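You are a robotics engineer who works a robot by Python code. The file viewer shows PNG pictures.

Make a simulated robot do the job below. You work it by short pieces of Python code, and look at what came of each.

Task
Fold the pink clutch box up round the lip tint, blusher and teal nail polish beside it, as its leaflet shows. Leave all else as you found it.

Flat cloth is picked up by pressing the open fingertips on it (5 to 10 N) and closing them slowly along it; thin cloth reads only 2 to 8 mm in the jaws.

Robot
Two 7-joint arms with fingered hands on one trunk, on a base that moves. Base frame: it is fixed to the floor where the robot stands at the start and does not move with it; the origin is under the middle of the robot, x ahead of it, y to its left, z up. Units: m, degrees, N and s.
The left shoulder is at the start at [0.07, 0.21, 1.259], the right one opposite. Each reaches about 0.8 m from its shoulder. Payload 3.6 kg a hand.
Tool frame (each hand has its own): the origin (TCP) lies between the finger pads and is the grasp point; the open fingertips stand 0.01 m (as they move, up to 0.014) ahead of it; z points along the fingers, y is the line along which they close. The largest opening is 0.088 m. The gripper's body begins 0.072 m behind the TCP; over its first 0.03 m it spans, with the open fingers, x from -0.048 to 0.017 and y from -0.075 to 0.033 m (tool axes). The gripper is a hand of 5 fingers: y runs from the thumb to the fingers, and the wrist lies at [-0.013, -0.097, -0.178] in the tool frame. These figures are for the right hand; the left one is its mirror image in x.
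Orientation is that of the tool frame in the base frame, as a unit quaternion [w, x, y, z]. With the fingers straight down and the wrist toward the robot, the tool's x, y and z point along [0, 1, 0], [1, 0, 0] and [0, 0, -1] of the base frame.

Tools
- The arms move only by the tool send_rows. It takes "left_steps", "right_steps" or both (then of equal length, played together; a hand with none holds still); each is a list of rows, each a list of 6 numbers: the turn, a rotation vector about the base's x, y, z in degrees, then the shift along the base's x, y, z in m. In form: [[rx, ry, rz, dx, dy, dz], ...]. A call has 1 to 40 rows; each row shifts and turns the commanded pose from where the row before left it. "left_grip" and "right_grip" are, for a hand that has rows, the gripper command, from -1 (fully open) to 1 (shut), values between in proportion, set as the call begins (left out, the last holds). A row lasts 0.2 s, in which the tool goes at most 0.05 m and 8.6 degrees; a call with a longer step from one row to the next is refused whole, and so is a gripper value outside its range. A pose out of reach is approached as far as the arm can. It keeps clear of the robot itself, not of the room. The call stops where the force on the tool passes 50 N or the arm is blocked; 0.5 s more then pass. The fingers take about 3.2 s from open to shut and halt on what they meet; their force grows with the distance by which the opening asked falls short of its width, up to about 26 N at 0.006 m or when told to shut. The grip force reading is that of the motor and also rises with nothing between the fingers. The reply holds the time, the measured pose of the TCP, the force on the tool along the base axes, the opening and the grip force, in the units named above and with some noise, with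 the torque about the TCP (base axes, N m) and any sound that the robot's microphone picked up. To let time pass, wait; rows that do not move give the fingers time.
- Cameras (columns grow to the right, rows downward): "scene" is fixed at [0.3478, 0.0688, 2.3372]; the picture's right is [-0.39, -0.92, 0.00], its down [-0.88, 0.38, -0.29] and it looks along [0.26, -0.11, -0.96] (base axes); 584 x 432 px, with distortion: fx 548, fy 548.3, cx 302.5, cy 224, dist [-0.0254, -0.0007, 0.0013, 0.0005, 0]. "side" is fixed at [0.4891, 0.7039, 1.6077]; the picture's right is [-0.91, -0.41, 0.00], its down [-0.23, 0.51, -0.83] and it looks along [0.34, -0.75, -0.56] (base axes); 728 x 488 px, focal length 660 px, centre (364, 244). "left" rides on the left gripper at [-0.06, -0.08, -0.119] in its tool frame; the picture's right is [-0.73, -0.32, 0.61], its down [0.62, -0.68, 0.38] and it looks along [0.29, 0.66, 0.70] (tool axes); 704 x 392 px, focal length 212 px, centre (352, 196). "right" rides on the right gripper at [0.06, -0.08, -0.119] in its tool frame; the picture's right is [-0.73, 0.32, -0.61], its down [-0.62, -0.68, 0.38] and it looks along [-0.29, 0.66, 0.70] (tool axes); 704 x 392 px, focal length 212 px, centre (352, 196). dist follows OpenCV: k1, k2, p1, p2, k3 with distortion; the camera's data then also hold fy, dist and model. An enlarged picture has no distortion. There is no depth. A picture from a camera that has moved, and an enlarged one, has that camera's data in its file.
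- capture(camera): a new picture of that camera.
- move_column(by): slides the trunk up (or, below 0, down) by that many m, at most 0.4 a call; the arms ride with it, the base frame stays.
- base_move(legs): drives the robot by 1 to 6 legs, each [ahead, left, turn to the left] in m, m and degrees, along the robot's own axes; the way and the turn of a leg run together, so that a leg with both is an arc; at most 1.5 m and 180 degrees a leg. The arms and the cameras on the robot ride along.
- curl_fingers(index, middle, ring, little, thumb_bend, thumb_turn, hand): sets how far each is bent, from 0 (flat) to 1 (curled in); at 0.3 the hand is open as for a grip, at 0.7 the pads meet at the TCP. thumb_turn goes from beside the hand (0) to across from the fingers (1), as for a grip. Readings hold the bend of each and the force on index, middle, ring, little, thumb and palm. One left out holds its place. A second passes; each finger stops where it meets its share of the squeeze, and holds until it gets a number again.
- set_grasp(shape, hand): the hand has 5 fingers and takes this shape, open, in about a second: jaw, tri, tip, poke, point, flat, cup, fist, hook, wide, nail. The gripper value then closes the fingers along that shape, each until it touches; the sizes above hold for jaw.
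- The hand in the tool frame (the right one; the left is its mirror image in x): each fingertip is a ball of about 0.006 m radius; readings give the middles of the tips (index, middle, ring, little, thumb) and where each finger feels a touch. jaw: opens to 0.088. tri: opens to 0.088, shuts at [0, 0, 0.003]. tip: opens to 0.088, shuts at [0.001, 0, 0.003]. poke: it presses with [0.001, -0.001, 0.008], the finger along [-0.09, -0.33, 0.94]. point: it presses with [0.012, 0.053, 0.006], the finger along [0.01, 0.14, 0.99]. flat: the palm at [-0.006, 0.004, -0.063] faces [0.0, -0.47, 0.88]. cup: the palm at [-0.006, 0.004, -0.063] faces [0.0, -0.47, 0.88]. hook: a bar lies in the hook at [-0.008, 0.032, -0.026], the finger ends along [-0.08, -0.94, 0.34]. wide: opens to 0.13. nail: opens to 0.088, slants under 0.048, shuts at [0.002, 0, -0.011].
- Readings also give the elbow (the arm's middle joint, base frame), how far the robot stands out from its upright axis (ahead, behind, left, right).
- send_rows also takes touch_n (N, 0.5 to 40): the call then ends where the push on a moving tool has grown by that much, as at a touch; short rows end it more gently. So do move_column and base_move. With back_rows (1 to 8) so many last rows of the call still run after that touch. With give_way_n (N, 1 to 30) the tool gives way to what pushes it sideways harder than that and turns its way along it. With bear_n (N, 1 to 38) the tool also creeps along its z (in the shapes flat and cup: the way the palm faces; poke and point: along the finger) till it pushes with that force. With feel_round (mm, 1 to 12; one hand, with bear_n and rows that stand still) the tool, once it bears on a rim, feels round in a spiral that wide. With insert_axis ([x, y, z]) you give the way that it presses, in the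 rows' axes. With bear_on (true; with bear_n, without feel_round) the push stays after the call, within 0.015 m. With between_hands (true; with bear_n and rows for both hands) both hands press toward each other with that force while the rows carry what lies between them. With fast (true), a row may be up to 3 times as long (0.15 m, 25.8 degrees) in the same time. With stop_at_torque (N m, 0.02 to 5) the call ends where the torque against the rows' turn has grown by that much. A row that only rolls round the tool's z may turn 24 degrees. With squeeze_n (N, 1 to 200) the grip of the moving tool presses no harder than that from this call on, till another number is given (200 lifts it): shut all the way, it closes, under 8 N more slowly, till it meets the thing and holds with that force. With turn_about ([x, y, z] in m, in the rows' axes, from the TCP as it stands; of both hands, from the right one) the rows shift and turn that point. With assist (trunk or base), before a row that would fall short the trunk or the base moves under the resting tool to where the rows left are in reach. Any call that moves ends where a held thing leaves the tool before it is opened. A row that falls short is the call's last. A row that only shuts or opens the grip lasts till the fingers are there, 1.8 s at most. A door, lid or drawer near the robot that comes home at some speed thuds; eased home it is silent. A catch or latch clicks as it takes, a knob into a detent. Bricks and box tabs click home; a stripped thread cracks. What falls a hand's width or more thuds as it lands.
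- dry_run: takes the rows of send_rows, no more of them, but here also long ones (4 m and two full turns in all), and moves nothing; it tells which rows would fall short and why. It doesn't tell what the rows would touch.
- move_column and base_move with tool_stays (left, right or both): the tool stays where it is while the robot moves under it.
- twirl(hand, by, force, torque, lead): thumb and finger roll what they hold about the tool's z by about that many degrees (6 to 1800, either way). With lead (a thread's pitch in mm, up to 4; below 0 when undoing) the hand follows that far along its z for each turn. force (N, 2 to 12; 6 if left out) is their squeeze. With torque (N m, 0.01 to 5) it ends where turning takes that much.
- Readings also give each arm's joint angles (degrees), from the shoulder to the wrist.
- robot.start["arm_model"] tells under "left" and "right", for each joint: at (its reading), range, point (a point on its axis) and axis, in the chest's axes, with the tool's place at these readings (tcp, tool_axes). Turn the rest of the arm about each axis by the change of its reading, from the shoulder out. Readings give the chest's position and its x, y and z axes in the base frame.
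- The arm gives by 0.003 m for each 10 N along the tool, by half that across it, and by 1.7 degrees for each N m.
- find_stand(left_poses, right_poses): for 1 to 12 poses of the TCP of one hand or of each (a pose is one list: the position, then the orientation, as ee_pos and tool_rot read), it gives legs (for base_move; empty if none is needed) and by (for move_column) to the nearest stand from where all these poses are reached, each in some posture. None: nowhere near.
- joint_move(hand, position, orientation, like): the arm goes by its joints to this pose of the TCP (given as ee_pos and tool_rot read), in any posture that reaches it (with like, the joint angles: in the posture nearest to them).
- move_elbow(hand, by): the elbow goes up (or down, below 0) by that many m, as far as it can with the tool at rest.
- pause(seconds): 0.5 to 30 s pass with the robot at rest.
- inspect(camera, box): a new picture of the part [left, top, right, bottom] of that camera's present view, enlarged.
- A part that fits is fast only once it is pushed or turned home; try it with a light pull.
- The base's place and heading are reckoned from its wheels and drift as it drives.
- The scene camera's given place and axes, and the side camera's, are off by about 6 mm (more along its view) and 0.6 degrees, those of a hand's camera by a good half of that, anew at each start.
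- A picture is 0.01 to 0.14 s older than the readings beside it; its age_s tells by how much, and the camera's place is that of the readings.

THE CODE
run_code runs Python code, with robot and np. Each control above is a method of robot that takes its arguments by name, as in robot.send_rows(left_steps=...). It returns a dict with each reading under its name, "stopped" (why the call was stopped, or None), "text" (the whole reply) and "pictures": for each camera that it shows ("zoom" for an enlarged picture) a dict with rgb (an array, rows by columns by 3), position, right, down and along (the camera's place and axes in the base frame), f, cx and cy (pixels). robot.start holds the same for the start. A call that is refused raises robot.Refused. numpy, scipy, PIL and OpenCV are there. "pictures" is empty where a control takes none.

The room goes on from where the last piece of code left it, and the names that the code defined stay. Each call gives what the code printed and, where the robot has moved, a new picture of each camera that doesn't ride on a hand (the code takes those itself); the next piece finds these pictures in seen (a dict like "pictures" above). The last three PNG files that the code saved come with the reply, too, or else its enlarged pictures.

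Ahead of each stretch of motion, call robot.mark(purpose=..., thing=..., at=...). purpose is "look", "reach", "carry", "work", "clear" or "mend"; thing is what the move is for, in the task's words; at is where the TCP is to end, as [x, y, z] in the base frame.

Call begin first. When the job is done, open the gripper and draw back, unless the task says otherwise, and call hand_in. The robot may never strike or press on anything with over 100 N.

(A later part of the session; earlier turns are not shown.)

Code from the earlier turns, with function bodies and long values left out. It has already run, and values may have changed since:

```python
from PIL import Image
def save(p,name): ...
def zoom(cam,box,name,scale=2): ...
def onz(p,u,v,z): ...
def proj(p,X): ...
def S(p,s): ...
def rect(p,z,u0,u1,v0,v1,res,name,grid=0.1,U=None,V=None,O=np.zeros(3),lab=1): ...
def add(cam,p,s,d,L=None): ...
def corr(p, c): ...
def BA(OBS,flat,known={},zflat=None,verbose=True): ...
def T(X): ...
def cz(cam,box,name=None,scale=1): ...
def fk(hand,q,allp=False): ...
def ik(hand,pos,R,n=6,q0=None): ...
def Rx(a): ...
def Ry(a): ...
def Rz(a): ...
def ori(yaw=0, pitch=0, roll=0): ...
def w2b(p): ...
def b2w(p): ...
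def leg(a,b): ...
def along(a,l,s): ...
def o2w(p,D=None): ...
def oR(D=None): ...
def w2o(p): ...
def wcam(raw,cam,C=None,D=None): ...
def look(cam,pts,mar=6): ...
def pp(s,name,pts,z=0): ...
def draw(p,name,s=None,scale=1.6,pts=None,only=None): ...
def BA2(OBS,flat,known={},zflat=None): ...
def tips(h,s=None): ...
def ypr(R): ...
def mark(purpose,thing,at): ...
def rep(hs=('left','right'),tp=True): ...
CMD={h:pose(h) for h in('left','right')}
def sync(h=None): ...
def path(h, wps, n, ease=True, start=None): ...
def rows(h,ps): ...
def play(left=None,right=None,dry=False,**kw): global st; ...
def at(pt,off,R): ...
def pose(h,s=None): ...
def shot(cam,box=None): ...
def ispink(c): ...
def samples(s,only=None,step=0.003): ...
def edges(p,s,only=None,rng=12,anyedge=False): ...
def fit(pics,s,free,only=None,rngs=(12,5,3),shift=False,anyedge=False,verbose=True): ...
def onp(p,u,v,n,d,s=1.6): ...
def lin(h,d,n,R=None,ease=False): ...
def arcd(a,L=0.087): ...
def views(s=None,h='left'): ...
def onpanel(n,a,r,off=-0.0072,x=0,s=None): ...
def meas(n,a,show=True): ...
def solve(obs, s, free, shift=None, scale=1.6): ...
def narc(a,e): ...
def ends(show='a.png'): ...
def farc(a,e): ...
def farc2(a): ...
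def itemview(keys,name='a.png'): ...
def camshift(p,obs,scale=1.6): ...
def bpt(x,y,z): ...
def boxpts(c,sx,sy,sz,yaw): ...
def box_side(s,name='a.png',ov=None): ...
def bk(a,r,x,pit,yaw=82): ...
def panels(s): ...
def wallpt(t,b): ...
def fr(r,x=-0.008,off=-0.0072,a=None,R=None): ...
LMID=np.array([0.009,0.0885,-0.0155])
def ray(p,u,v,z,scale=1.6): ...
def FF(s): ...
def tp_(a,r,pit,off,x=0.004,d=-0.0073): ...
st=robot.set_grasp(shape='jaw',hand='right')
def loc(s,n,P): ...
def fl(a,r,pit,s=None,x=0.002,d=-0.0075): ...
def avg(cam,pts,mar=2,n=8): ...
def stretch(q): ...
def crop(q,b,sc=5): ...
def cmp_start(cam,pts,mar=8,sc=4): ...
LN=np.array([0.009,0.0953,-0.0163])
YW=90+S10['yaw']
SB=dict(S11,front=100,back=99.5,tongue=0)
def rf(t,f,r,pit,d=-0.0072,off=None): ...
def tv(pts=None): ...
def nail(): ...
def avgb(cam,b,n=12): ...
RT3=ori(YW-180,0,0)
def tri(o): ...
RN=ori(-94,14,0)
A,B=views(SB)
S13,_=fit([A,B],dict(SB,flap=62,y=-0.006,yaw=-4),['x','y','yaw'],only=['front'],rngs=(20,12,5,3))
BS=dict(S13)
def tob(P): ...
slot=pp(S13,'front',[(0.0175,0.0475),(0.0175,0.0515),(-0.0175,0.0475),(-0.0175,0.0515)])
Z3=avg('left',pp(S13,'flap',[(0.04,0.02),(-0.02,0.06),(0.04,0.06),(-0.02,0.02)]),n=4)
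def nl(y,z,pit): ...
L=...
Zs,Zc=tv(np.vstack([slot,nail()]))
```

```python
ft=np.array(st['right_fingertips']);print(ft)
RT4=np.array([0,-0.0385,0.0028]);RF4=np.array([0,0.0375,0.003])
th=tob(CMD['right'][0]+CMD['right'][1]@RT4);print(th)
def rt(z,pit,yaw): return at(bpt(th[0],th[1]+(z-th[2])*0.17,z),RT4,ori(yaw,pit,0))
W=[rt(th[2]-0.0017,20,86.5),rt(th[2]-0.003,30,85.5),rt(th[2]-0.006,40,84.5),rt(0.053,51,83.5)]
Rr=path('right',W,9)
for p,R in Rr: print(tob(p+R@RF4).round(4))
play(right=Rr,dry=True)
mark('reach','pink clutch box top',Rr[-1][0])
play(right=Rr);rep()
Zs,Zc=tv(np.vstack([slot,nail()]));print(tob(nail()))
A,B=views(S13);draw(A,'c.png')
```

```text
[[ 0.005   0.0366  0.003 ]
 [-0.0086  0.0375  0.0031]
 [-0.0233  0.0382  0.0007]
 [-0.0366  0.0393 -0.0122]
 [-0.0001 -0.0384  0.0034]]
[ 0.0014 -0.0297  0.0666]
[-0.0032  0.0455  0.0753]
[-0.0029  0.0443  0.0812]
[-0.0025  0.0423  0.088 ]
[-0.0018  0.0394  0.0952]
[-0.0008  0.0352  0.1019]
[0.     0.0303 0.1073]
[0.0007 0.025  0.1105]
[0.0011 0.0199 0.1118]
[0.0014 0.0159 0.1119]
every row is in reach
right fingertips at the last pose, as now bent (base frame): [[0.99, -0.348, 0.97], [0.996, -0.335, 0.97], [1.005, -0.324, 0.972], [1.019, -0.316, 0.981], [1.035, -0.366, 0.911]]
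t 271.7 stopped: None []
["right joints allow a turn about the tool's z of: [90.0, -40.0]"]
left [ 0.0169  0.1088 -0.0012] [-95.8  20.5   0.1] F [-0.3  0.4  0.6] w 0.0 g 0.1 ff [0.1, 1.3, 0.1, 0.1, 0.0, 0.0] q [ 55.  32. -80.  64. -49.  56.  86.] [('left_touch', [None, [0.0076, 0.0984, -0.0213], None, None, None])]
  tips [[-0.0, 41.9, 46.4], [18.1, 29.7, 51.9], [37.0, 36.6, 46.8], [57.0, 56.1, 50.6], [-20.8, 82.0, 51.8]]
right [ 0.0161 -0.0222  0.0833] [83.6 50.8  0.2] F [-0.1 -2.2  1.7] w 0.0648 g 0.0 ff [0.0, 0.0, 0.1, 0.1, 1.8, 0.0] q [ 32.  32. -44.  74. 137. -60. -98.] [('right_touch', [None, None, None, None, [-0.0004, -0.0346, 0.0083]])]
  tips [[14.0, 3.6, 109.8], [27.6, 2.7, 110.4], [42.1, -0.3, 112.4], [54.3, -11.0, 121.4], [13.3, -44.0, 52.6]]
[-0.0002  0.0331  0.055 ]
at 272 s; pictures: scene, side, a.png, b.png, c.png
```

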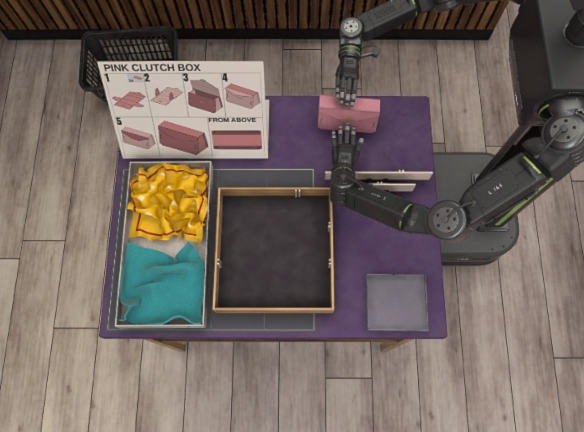

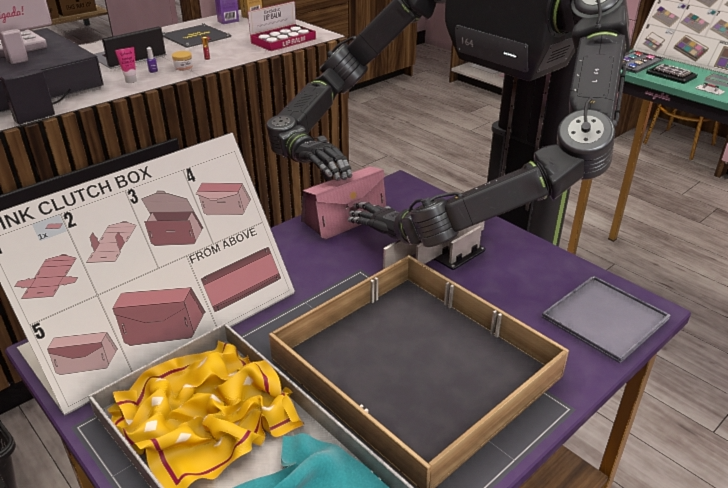

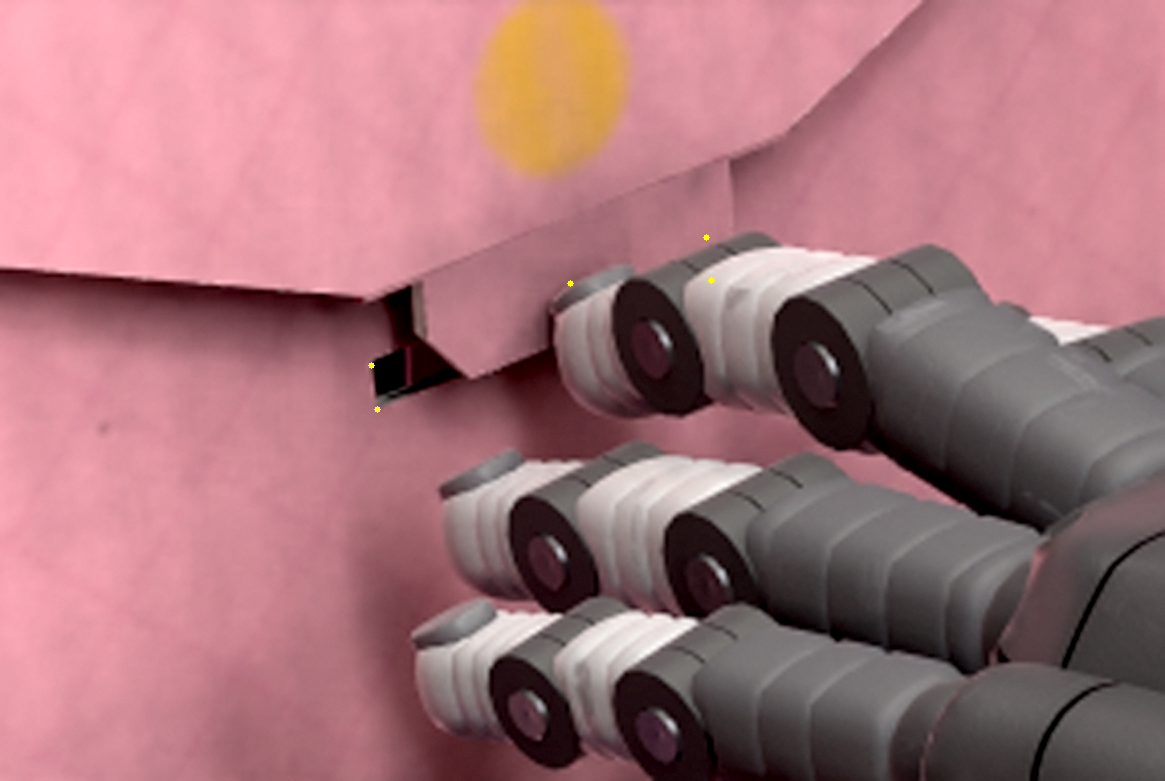

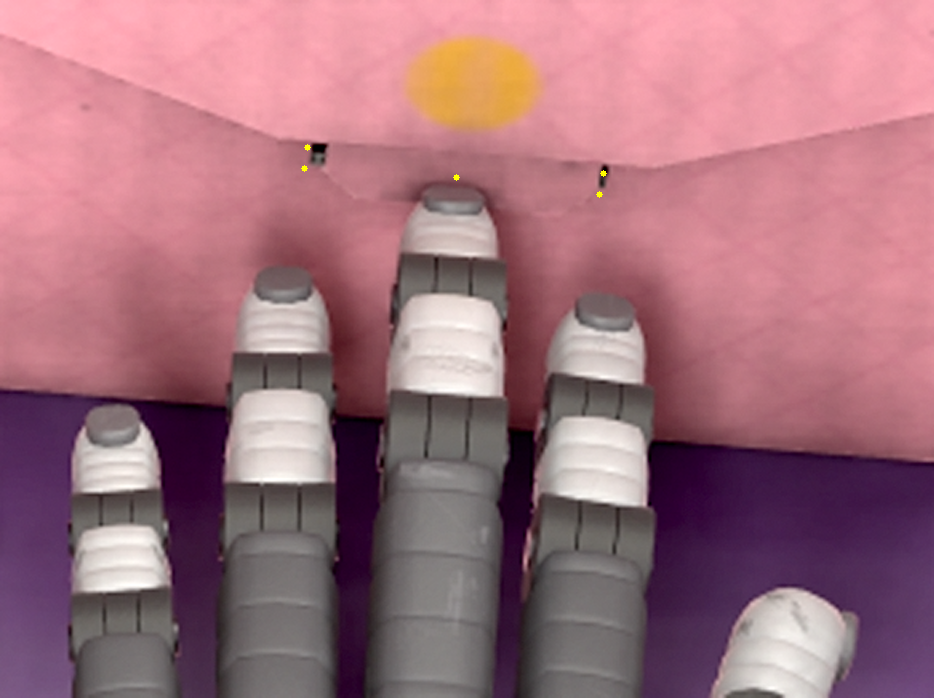

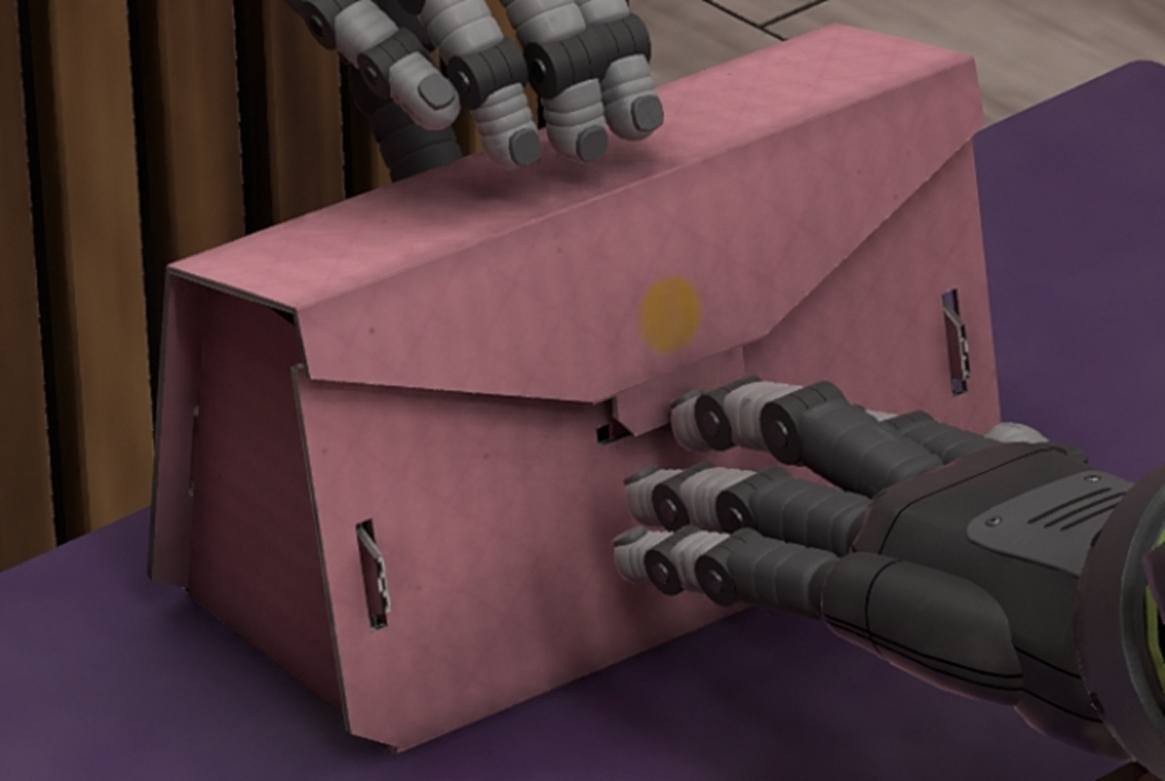

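```python
for n,a,b in[('root far',(424,280),(326,143)),('root near',(728,160),(601,164)),('tip far',(470,378),(355,197)),('tip near',(705,285),(560,214)),('nail',(583,288),(455,186)),('slot low far',(376,405),(310,166))]:
    print(n,tob(tri([(Zs,*a),(Zc,*b)])).round(4))
S14=solve([(A,'top',(-0.085,0,-0.00075),169,266),(A,'top',(0.085,0,-0.00075),836,25),(A,'flap',(-0.085,0,-0.00075),299,308),(A,'flap',(0.085,0,-0.00075),973,58),(A,'flap',(-0.085,0.014,-0.00075),310,379),(A,'flap',(0.085,0.014,-0.00075),984,124),(A,'flap',(-0.022,0.0403,-0.00075),593,401),(A,'flap',(0.022,0.0403,-0.00075),769,334)],dict(S13,top=68,flap=86),['top','flap','back'])
print(tob(pp(S14,'flap',[(0,0),(0,0.0403)])),loc(S14,'top',tips('right')))
print(st['left_fingertips'],st['left_bend'])
```

```text
root far [0.0155 0.0337 0.0613]
root near [-0.0167  0.0331  0.0612]
tip far [0.0113 0.0346 0.0507]
tip near [-0.0129  0.0348  0.0512]
nail [-0.0002  0.0346  0.0554]
slot low far [0.0169 0.0291 0.0473]
{'top': 65.748, 'flap': 87.8468, 'back': 99.5588} [] res 2.8
[[0.     0.0223 0.1009]
 [0.     0.034  0.0624]] [[ 0.0013  0.04   -0.011 ]
 [-0.0123  0.0408 -0.0114]
 [-0.027   0.04   -0.0137]
 [-0.0403  0.0333 -0.0247]
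 [-0.0033 -0.0204  0.0323]]
[[-0.0101, 0.0806, -0.0206], [0.0091, 0.0922, -0.0221], [0.0273, 0.0822, -0.0204], [0.0452, 0.0635, -0.0314], [-0.0348, 0.0471, -0.039]] [0.0, 0.0, 0.0, 0.0, 0.7, 0.0]
at 272 s; pictures: none, as the robot has not moved
```

```python
ex=Rz(BS['yaw'])@[1,0,0];ey=Rz(BS['yaw'])@[0,1,0];ez=np.array([0,0,1.])
L=lin('left',-0.008*ey-0.0015*ez,5);Rr=lin('right',-0.0045*ez-0.0005*ey,5)
mark('work','pink clutch box flap tongue',L[-1][0])
play(left=L,right=Rr,touch_n=4.5);rep()
Zs,Zc=tv();print(tob(nail()))
A,B=views(S13);draw(A,'c.png')
```

```text
t 273.4 stopped: stopped in row 5 (left hand): the force on the tool changed by as much as was asked; the commanded pose now lies on the row's line, as far along as the tool got []
["left joints allow a turn about the tool's z of: [30.0, -50.0]", "right joints allow a turn about the tool's z of: [90.0, -40.0]", "stopped in row 5 (left hand): the force on the tool changed by as much as was asked; the commanded pose now lies on the row's line, as far along as the tool got"]
left [ 0.017   0.1029 -0.0011] [-95.9  20.8   0.1] F [-0.5  1.2  0.5] w 0.0 g 0.1 ff [0.1, 1.5, 0.0, 0.0, 0.0, 0.0] q [ 55.  32. -80.  64. -49.  56.  86.] [('left_touch', [None, [0.0075, 0.0953, -0.0159], None, None, None])]
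  tips [[-0.0, 36.3, 46.8], [18.1, 25.2, 45.0], [37.0, 30.9, 47.2], [57.0, 50.3, 50.9], [-20.7, 76.4, 52.1]]
right [ 0.0142 -0.0226  0.0812] [83.5 50.7  0.4] F [-1.2 -2.   0.1] w 0.0631 g 0.1 ff [0.0, 0.1, 0.0, 0.0, 1.9, 0.1] q [ 32.  32. -43.  73. 136. -60. -98.] [('right_touch', [None, None, None, None, [-0.0002, -0.037, 0.0066]])]
  tips [[12.3, 3.3, 107.7], [25.9, 2.4, 108.2], [40.3, -0.7, 110.2], [52.5, -11.4, 119.1], [11.4, -45.4, 50.2]]
[0.0003 0.0286 0.0482]
at 274 s; pictures: scene, side, a.png, b.png, c.png
```

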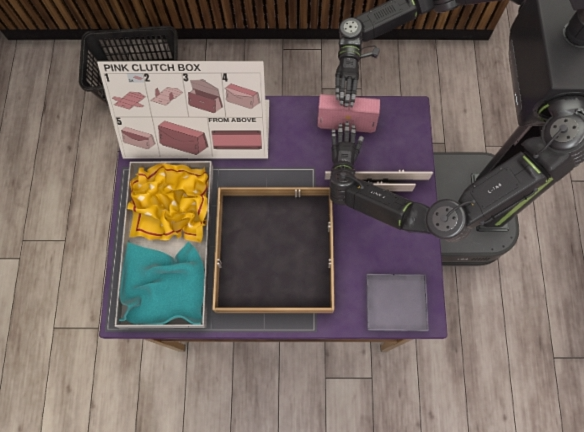

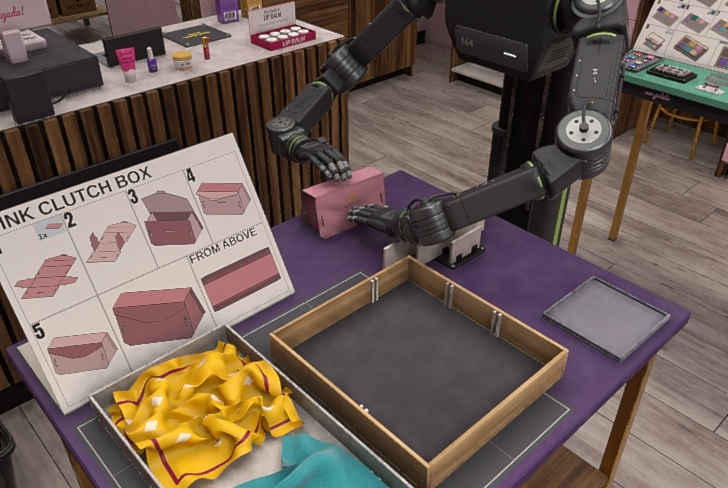

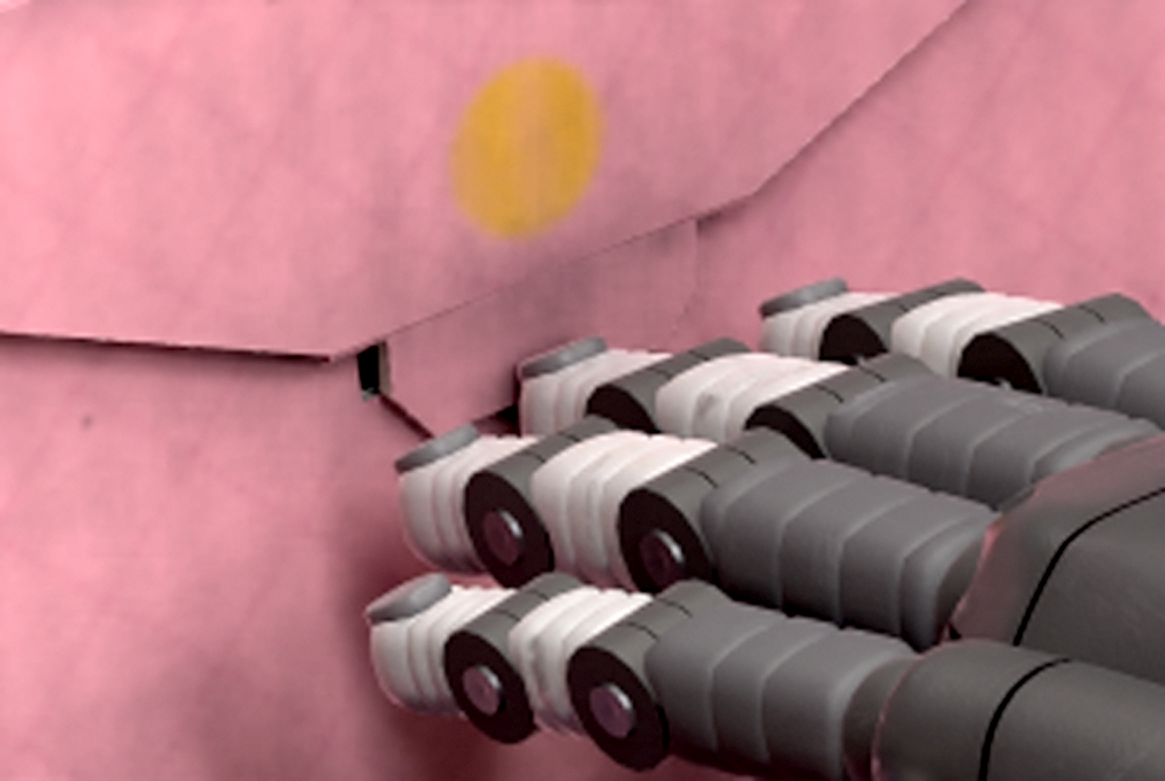

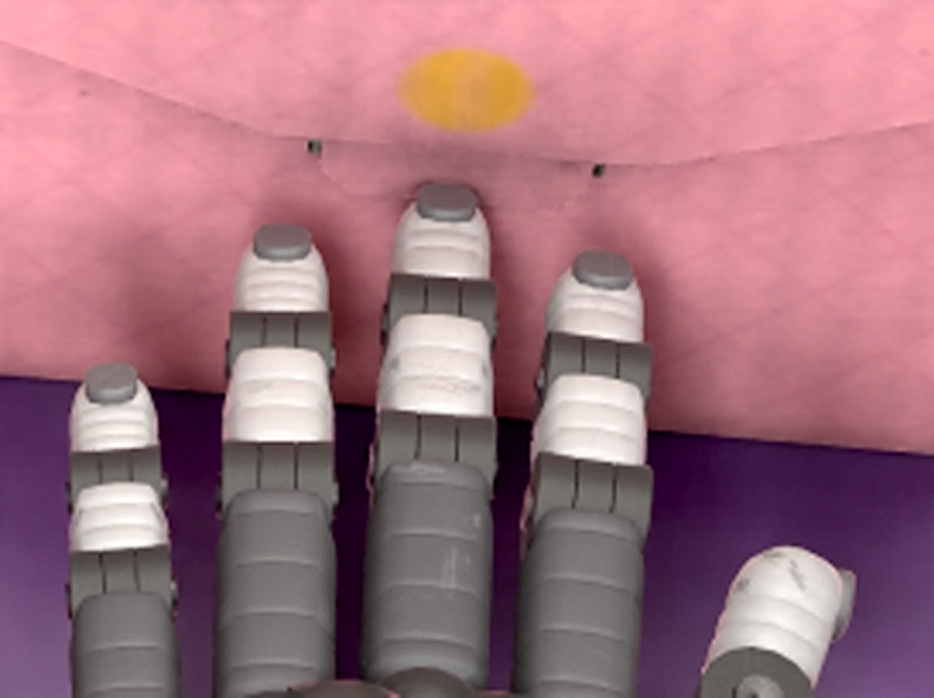

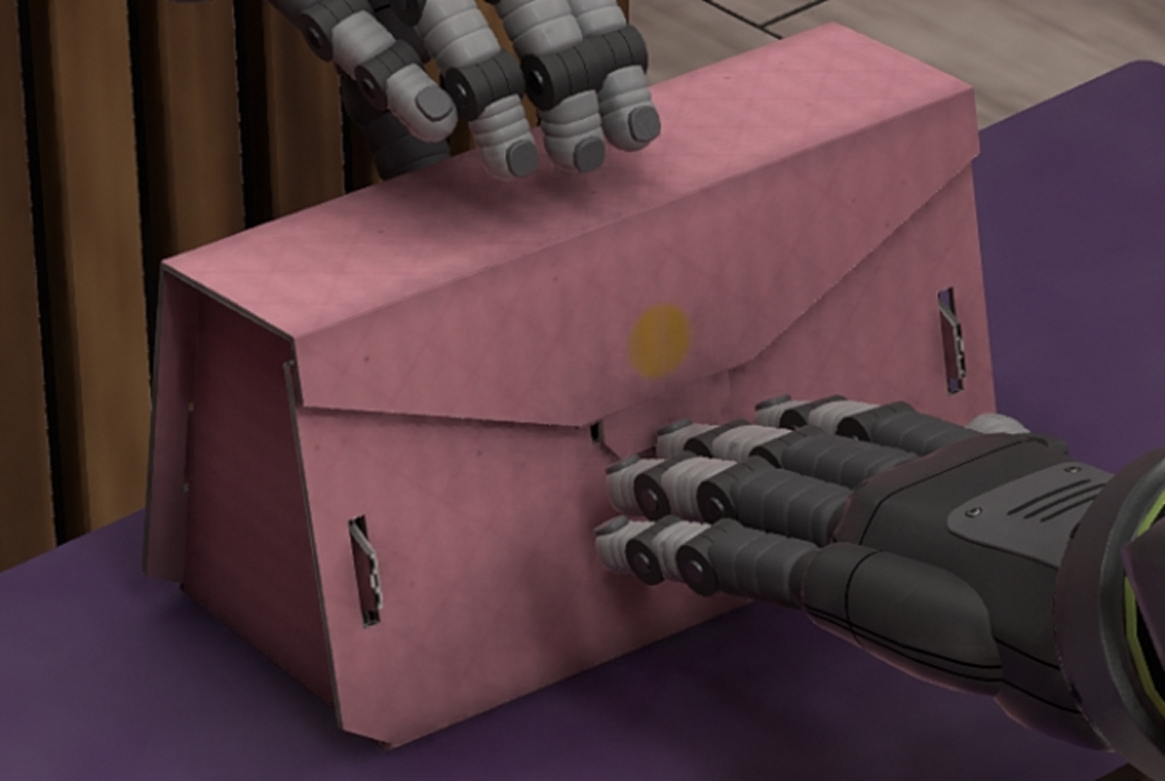

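```python
for n,a,b in[('root far',(386,340),(321,142)),('root near',(696,219),(594,163)),('slot low far',(364,398),(308,152))]:
    print(n,tob(tri([(Zs,*a),(Zc,*b)])).round(4))
L=lin('left',-0.001*ey+0.0045*ez,4)
mark('work','pink clutch box flap tongue',L[-1][0])
play(left=L);rep()
Zs,Zc=tv();print(tob(nail()))
Image.fromarray(crop(Zs,(280,220,680,480),5)).save('c.png')
```

```text
root far [0.016  0.0292 0.0534]
root near [-0.0163  0.0291  0.0537]
slot low far [0.0172 0.0275 0.0474]
t 274.8 stopped: None []
["left joints allow a turn about the tool's z of: [40.0, -50.0]"]
left [0.0156 0.1045 0.0017] [-95.8  20.5  -0. ] F [-1.   3.1 -1. ] w 0.0 g 0.1 ff [0.0, 3.2, 0.0, 0.0, 0.0, 0.1] q [ 56.  32. -80.  65. -49.  55.  87.] [('left_touch', [None, [0.0088, 0.0962, -0.0139], None, None, None])]
  tips [[-1.3, 37.6, 49.2], [17.1, 28.0, 47.8], [35.8, 32.2, 49.6], [55.8, 51.7, 53.3], [-22.0, 77.7, 54.8]]
right [ 0.0144 -0.022   0.0813] [83.5 50.7  0.4] F [ 0.  -3.6  0.1] w 0.0631 g 0.0 ff [0.0, 0.1, 0.0, 0.1, 3.6, 0.0] q [ 32.  32. -44.  73. 136. -60. -98.] [('right_touch', [None, None, None, None, [0.0001, -0.0372, 0.0061]])]
  tips [[12.5, 3.8, 107.8], [26.1, 2.9, 108.3], [40.5, -0.1, 110.3], [52.8, -10.9, 119.2], [11.7, -44.9, 50.3]]
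[-0.001   0.0313  0.0509]
at 275 s; pictures: scene, side, a.png, b.png, c.png
```

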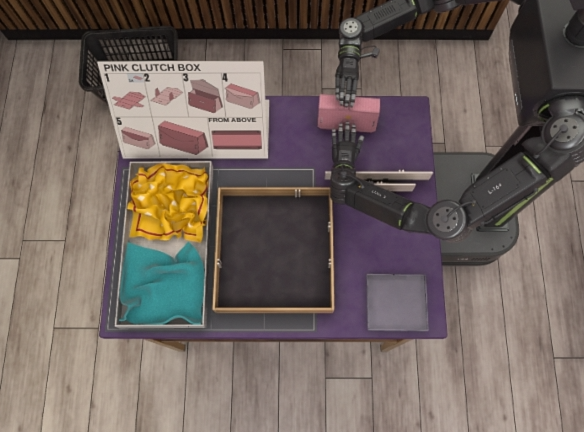

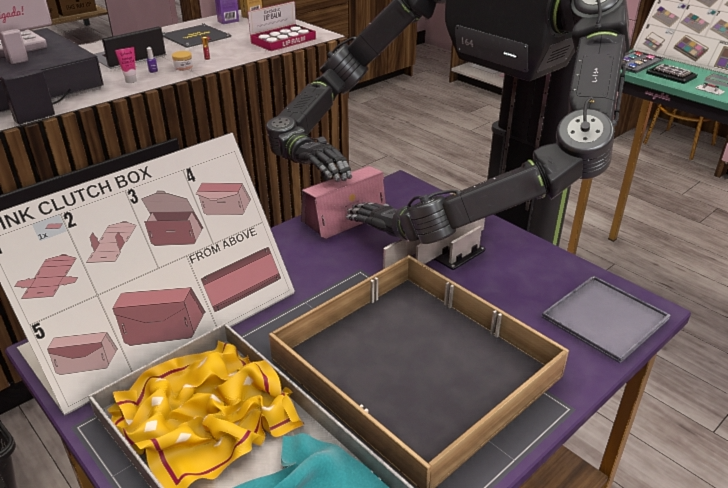

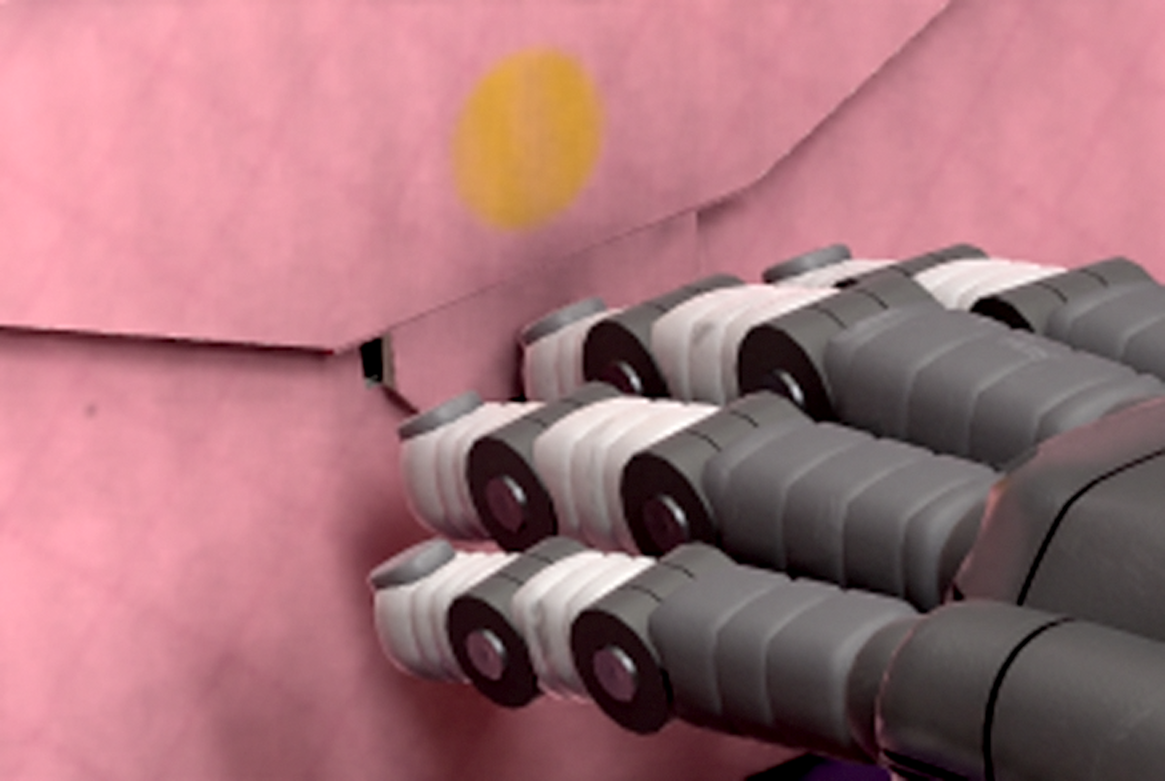

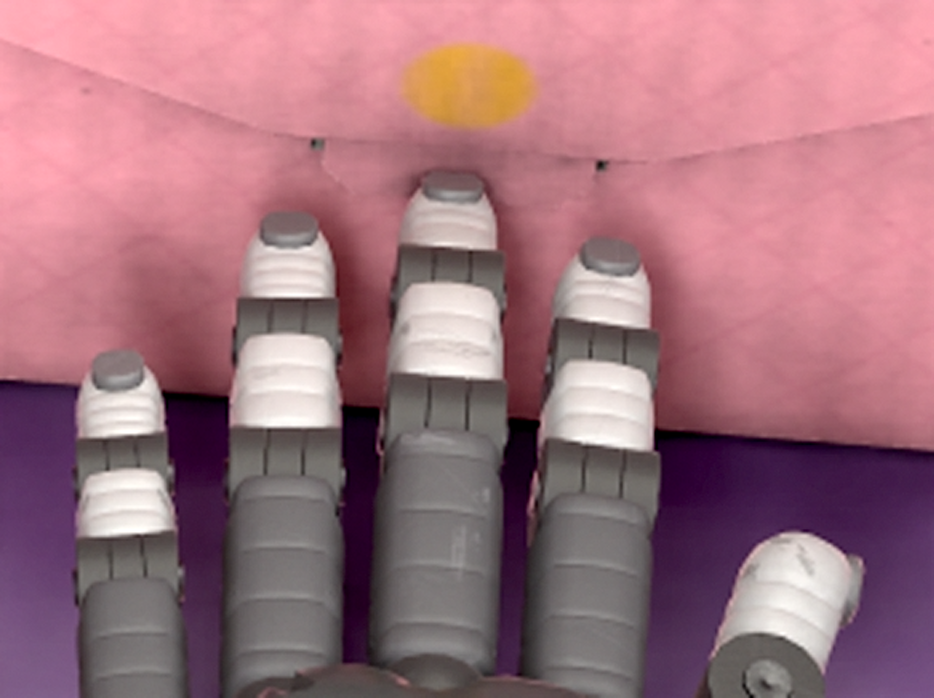

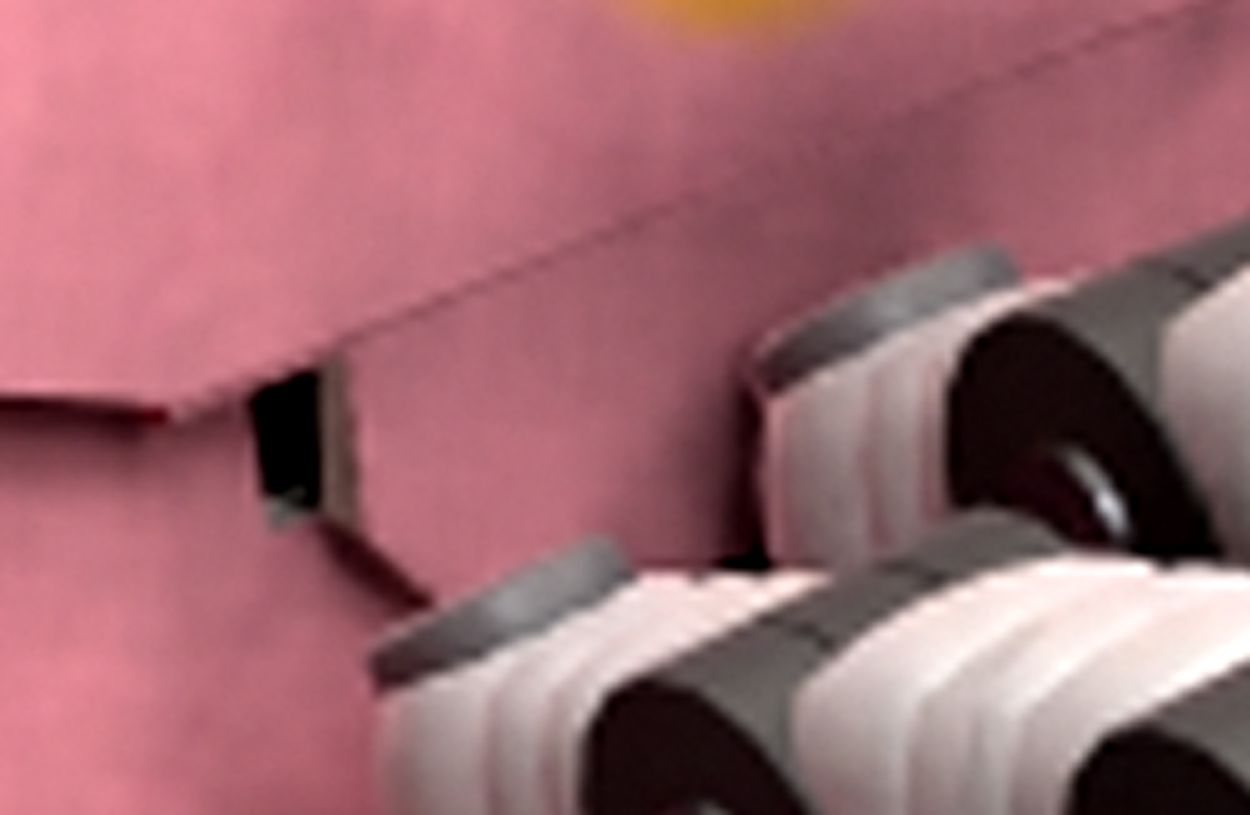

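```python
print(tob(CMD['right'][0]+CMD['right'][1]@RT4),tob(CMD['right'][0]+CMD['right'][1]@RF4))
RP_=rt(0.0385,48,83.5);RP_=(RP_[0]-0.001*ey,RP_[1]);print(tob(RP_[0]+RP_[1]@RT4),tob(RP_[0]+RP_[1]@RF4))
L=path('left',[nl(0.040,0.052,15),nl(0.054,0.055,9),nl(0.064,0.053,7),nl(0.064,0.044,7)],8)
Rr=[CMD['right']]*2+path('right',[RP_],6)
play(left=L,right=Rr,dry=True)
mark('mend','pink clutch box flap tongue',L[-1][0])
play(left=L,right=Rr);rep()
PS=pp(dict(S13,top=80,flap=58),'flap',[(-0.035,0.02),(0.02,0.06),(-0.035,0.06),(0.02,0.02)]);PC=pp(dict(S13,top=80,flap=58),'flap',[(-0.03,0.025),(0.03,0.055),(-0.03,0.055),(0.03,0.025)])
Zs,Zc=tv();print(tob(nail()))
A,B=views(S13);draw(A,'c.png',dict(S13,flap=48))
```

```text
[ 0.0015 -0.0354  0.0496] [0.002  0.0128 0.1084]
[ 0.0014 -0.0355  0.0385] [0.0014 0.0155 0.0948]
every row is in reach
left fingertips at the last pose, as now bent (base frame): [[0.924, -0.329, 0.904], [0.939, -0.316, 0.9], [0.942, -0.297, 0.903], [0.933, -0.271, 0.911], [0.881, -0.334, 0.918]]
right fingertips at the last pose, as now bent (base frame): [[0.988, -0.347, 0.953], [0.994, -0.334, 0.954], [1.002, -0.323, 0.956], [1.016, -0.315, 0.965], [1.036, -0.366, 0.898]]
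t 277.0 stopped: None []
["left joints allow a turn about the tool's z of: [40.0, -30.0]", "right joints allow a turn about the tool's z of: [90.0, -60.0]"]
left [0.021  0.1476 0.014 ] [-96.    6.9  -0.3] F [ 0.4 -0.5  0.2] w 0.0 g 0.0 ff [0.0, 0.0, 0.0, 0.1, 0.1, 0.0] q [ 64.  37. -88.  72. -60.  54. 100.] []
  tips [[3.0, 71.6, 44.3], [20.3, 60.1, 42.9], [40.2, 66.3, 44.2], [60.0, 84.0, 52.6], [-17.8, 109.4, 58.6]]
right [ 0.0146 -0.0198  0.0688] [83.7 48.3  0.1] F [-0.7 -1.5  2.5] w 0.0664 g 1.1 ff [1.0, 1.1, 0.0, 0.0, 0.1, 0.0] q [ 32.  32. -45.  73. 134. -59. -97.] [('right_touch', [[0.005, 0.0351, 0.0069], [-0.0094, 0.0348, 0.0063], None, None, None])]
  tips [[12.7, 9.2, 94.6], [26.5, 7.5, 94.5], [40.6, 3.4, 96.8], [52.9, -6.9, 106.2], [11.7, -43.6, 37.8]]
[-0.0014  0.0629  0.0445]
at 277 s; pictures: scene, side, a.png, b.png, c.png
```

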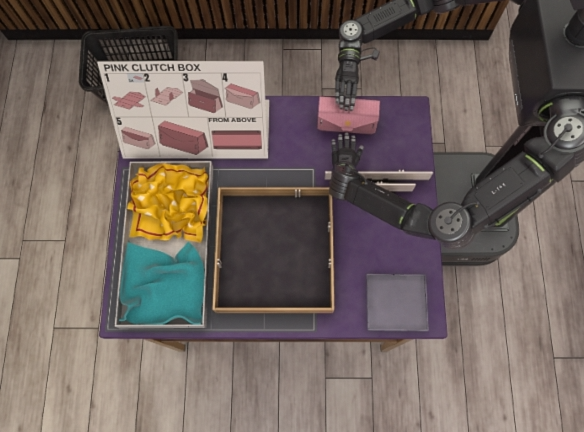

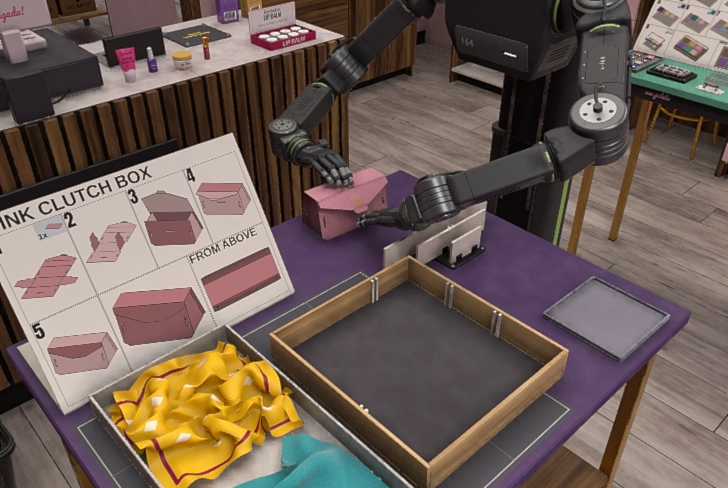

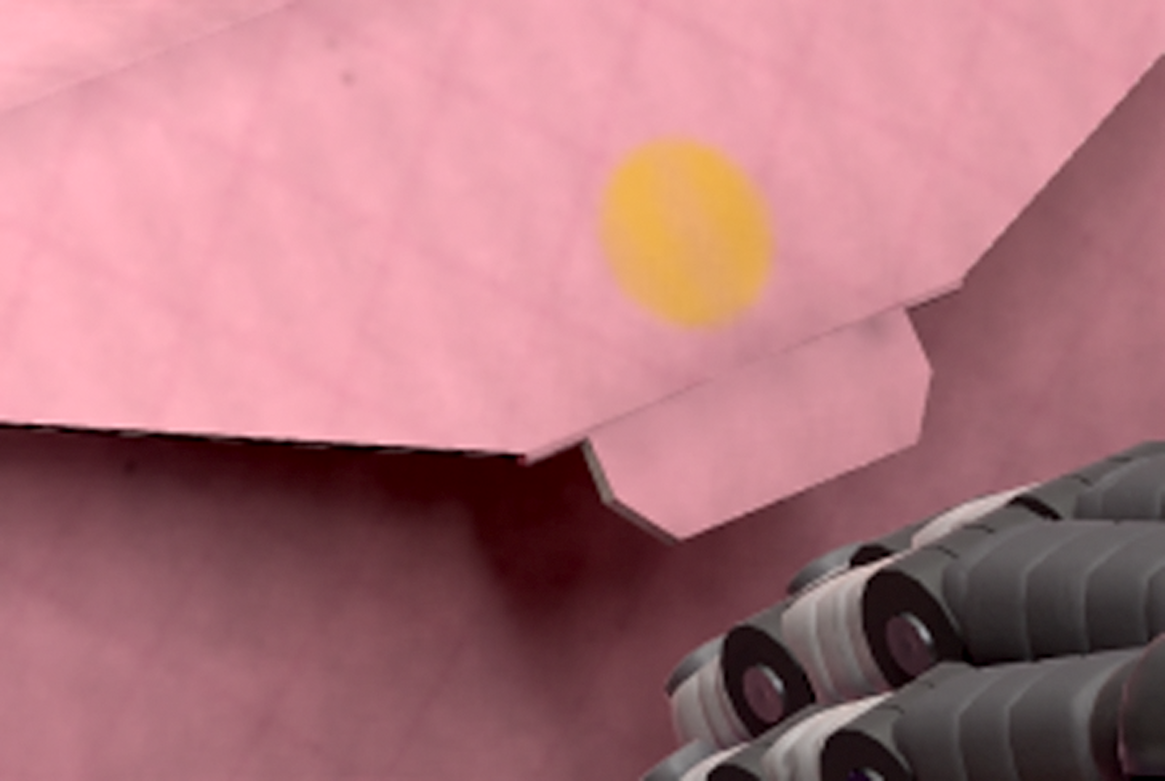

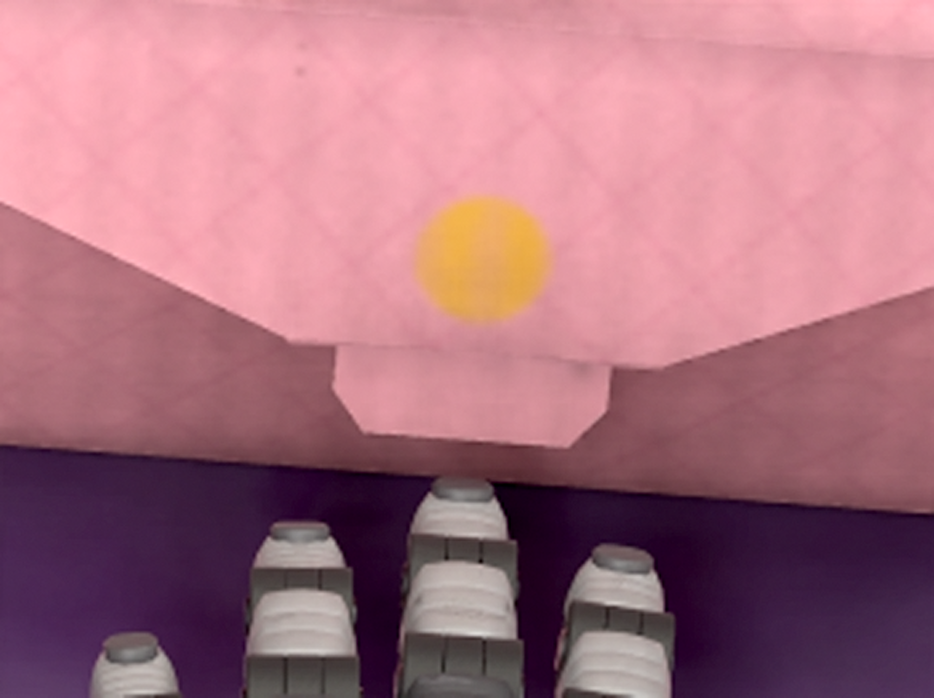

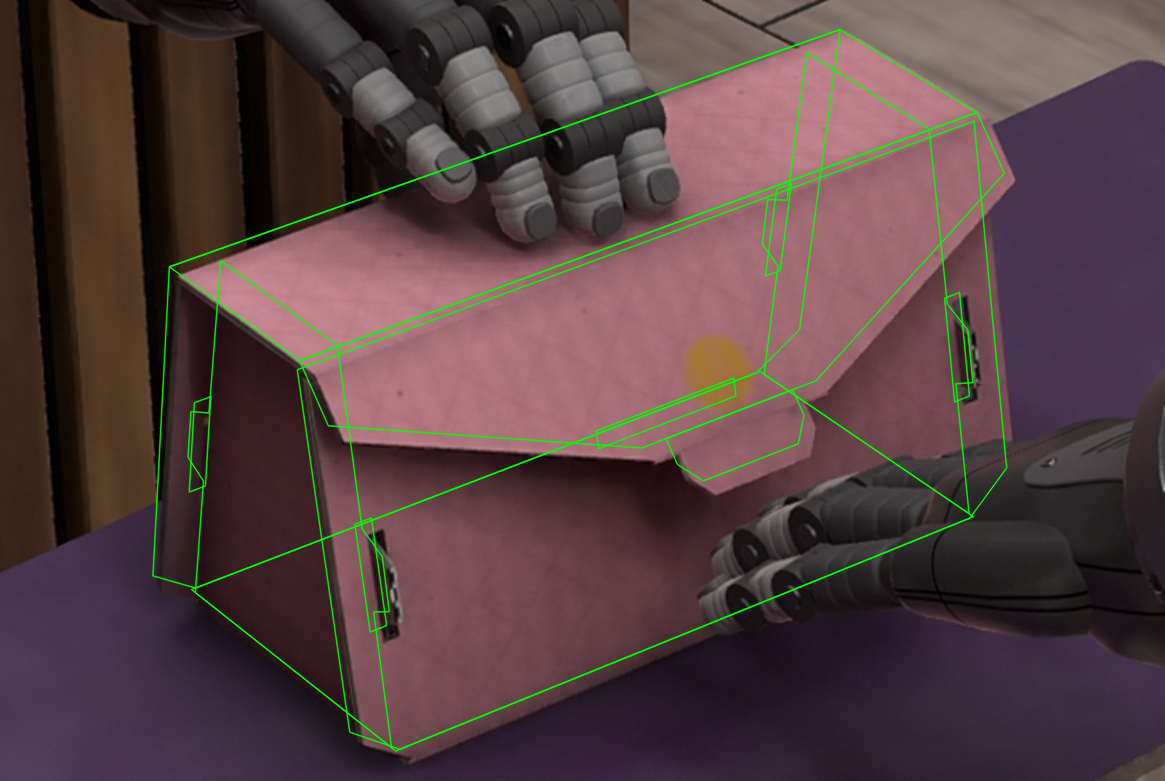

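```python
S15,_=fit([A,B],dict(S13,flap=50,y=-0.006),['x','y','yaw'],only=['front'],rngs=(12,5,3));BS=dict(S15)
ex=Rz(BS['yaw'])@[1,0,0];ey=Rz(BS['yaw'])@[0,1,0]
for n,a,b in[('root far',(589,438),(336,346)),('root near',(903,308),(611,367)),('tip far',(681,540),(365,432)),('tip near',(917,441),(569,447)),('nail',(818,582),(464,479))]:
    print(n,tob(tri([(Zs,*a),(Zc,*b)])).round(4))
sync('left');print(tob(nail()),tob(CMD['left'][0]+CMD['left'][1]@LN),st['left_fingertips'][1]);print(tob(tips('right')))
slot=pp(S15,'front',[(0.0175,0.0475),(0.0175,0.0515),(-0.0175,0.0475),(-0.0175,0.0515)])
```

```text
n [52, 78] med 0.41 {'x': 0.0145, 'y': -0.0065, 'yaw': -5.837} shift []
root far [0.0156 0.0519 0.0576]
root near [-0.0165  0.0519  0.0579]
tip far [0.0113 0.0585 0.0496]
tip near [-0.0127  0.0586  0.05  ]
nail [-0.0012  0.0599  0.0417]
[-0.001   0.0601  0.0445] [-0.0003  0.0613  0.0417] [0.0083, 0.09, -0.0182]
[[-0.0034  0.0154  0.0946]
 [ 0.0105  0.0151  0.0945]
 [ 0.025   0.0125  0.0968]
 [ 0.0382  0.0035  0.1062]
 [ 0.0009 -0.0373  0.0378]]
at 277 s; pictures: none, as the robot has not moved
```

```python
LQ=np.array([0.009,0.0933,-0.0185])
def pq(r,a,pit,dz=0.0): return at(bpt(-0.001,0.0245+r*np.cos(np.radians(a))-0.001,0.0885-r*np.sin(np.radians(a))-dz),LQ,ori(-96,pit,0))
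L=path('left',[pq(0.055,50,7),pq(0.050,52,8),pq(0.0475,58,11,0.0005),pq(0.045,62,14,0.001),pq(0.041,65,17,0.0015)],9,ease=False)
Rr=lin('right',-0.003*ez+0.001*ey,2);Rr+=[Rr[-1]]*7
mark('work','pink clutch box flap tongue',L[-1][0])
play(left=L,right=Rr);rep()
Zs,Zc=tv();print(tob(nail()),st['left_fingertips'][1])
A,B=views(S13);draw(A,'c.png')
```

```text
t 279.6 stopped: None []
["left joints allow a turn about the tool's z of: [40.0, -40.0]", "right joints allow a turn about the tool's z of: [90.0, -50.0]"]
left [0.0165 0.1197 0.0017] [-96.   16.3   0.1] F [-1.   3.4 -7.1] w 0.0 g 0.1 ff [0.1, 6.5, 0.0, 0.0, 0.1, 0.0] q [ 58.  34. -83.  67. -52.  55.  90.] [('left_touch', [None, [0.0114, 0.0887, -0.0171], None, None, None])]
  tips [[-1.1, 49.6, 44.1], [17.3, 41.3, 38.4], [36.0, 44.3, 44.6], [55.9, 63.1, 49.8], [-21.8, 89.3, 52.3]]
right [ 0.0147 -0.0202  0.0686] [83.8 48.8 -0.1] F [-1.7 -2.8  7.5] w 0.0646 g 2.5 ff [3.4, 3.5, 1.1, 0.0, 0.3, 0.1] q [ 32.  32. -44.  72. 134. -60. -98.] [('right_touch', [[0.005, 0.037, 0.0062], [-0.0091, 0.0387, 0.0064], [-0.0236, 0.0344, 0.0034], None, None])]
  tips [[12.8, 8.8, 96.8], [27.1, 7.1, 97.2], [41.8, 2.3, 97.8], [51.7, -9.1, 100.5], [12.2, -43.9, 38.7]]
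[-0.0021  0.0415  0.0411] [0.0091, 0.085, -0.0133]
at 280 s; pictures: scene, side, a.png, b.png, c.png
```

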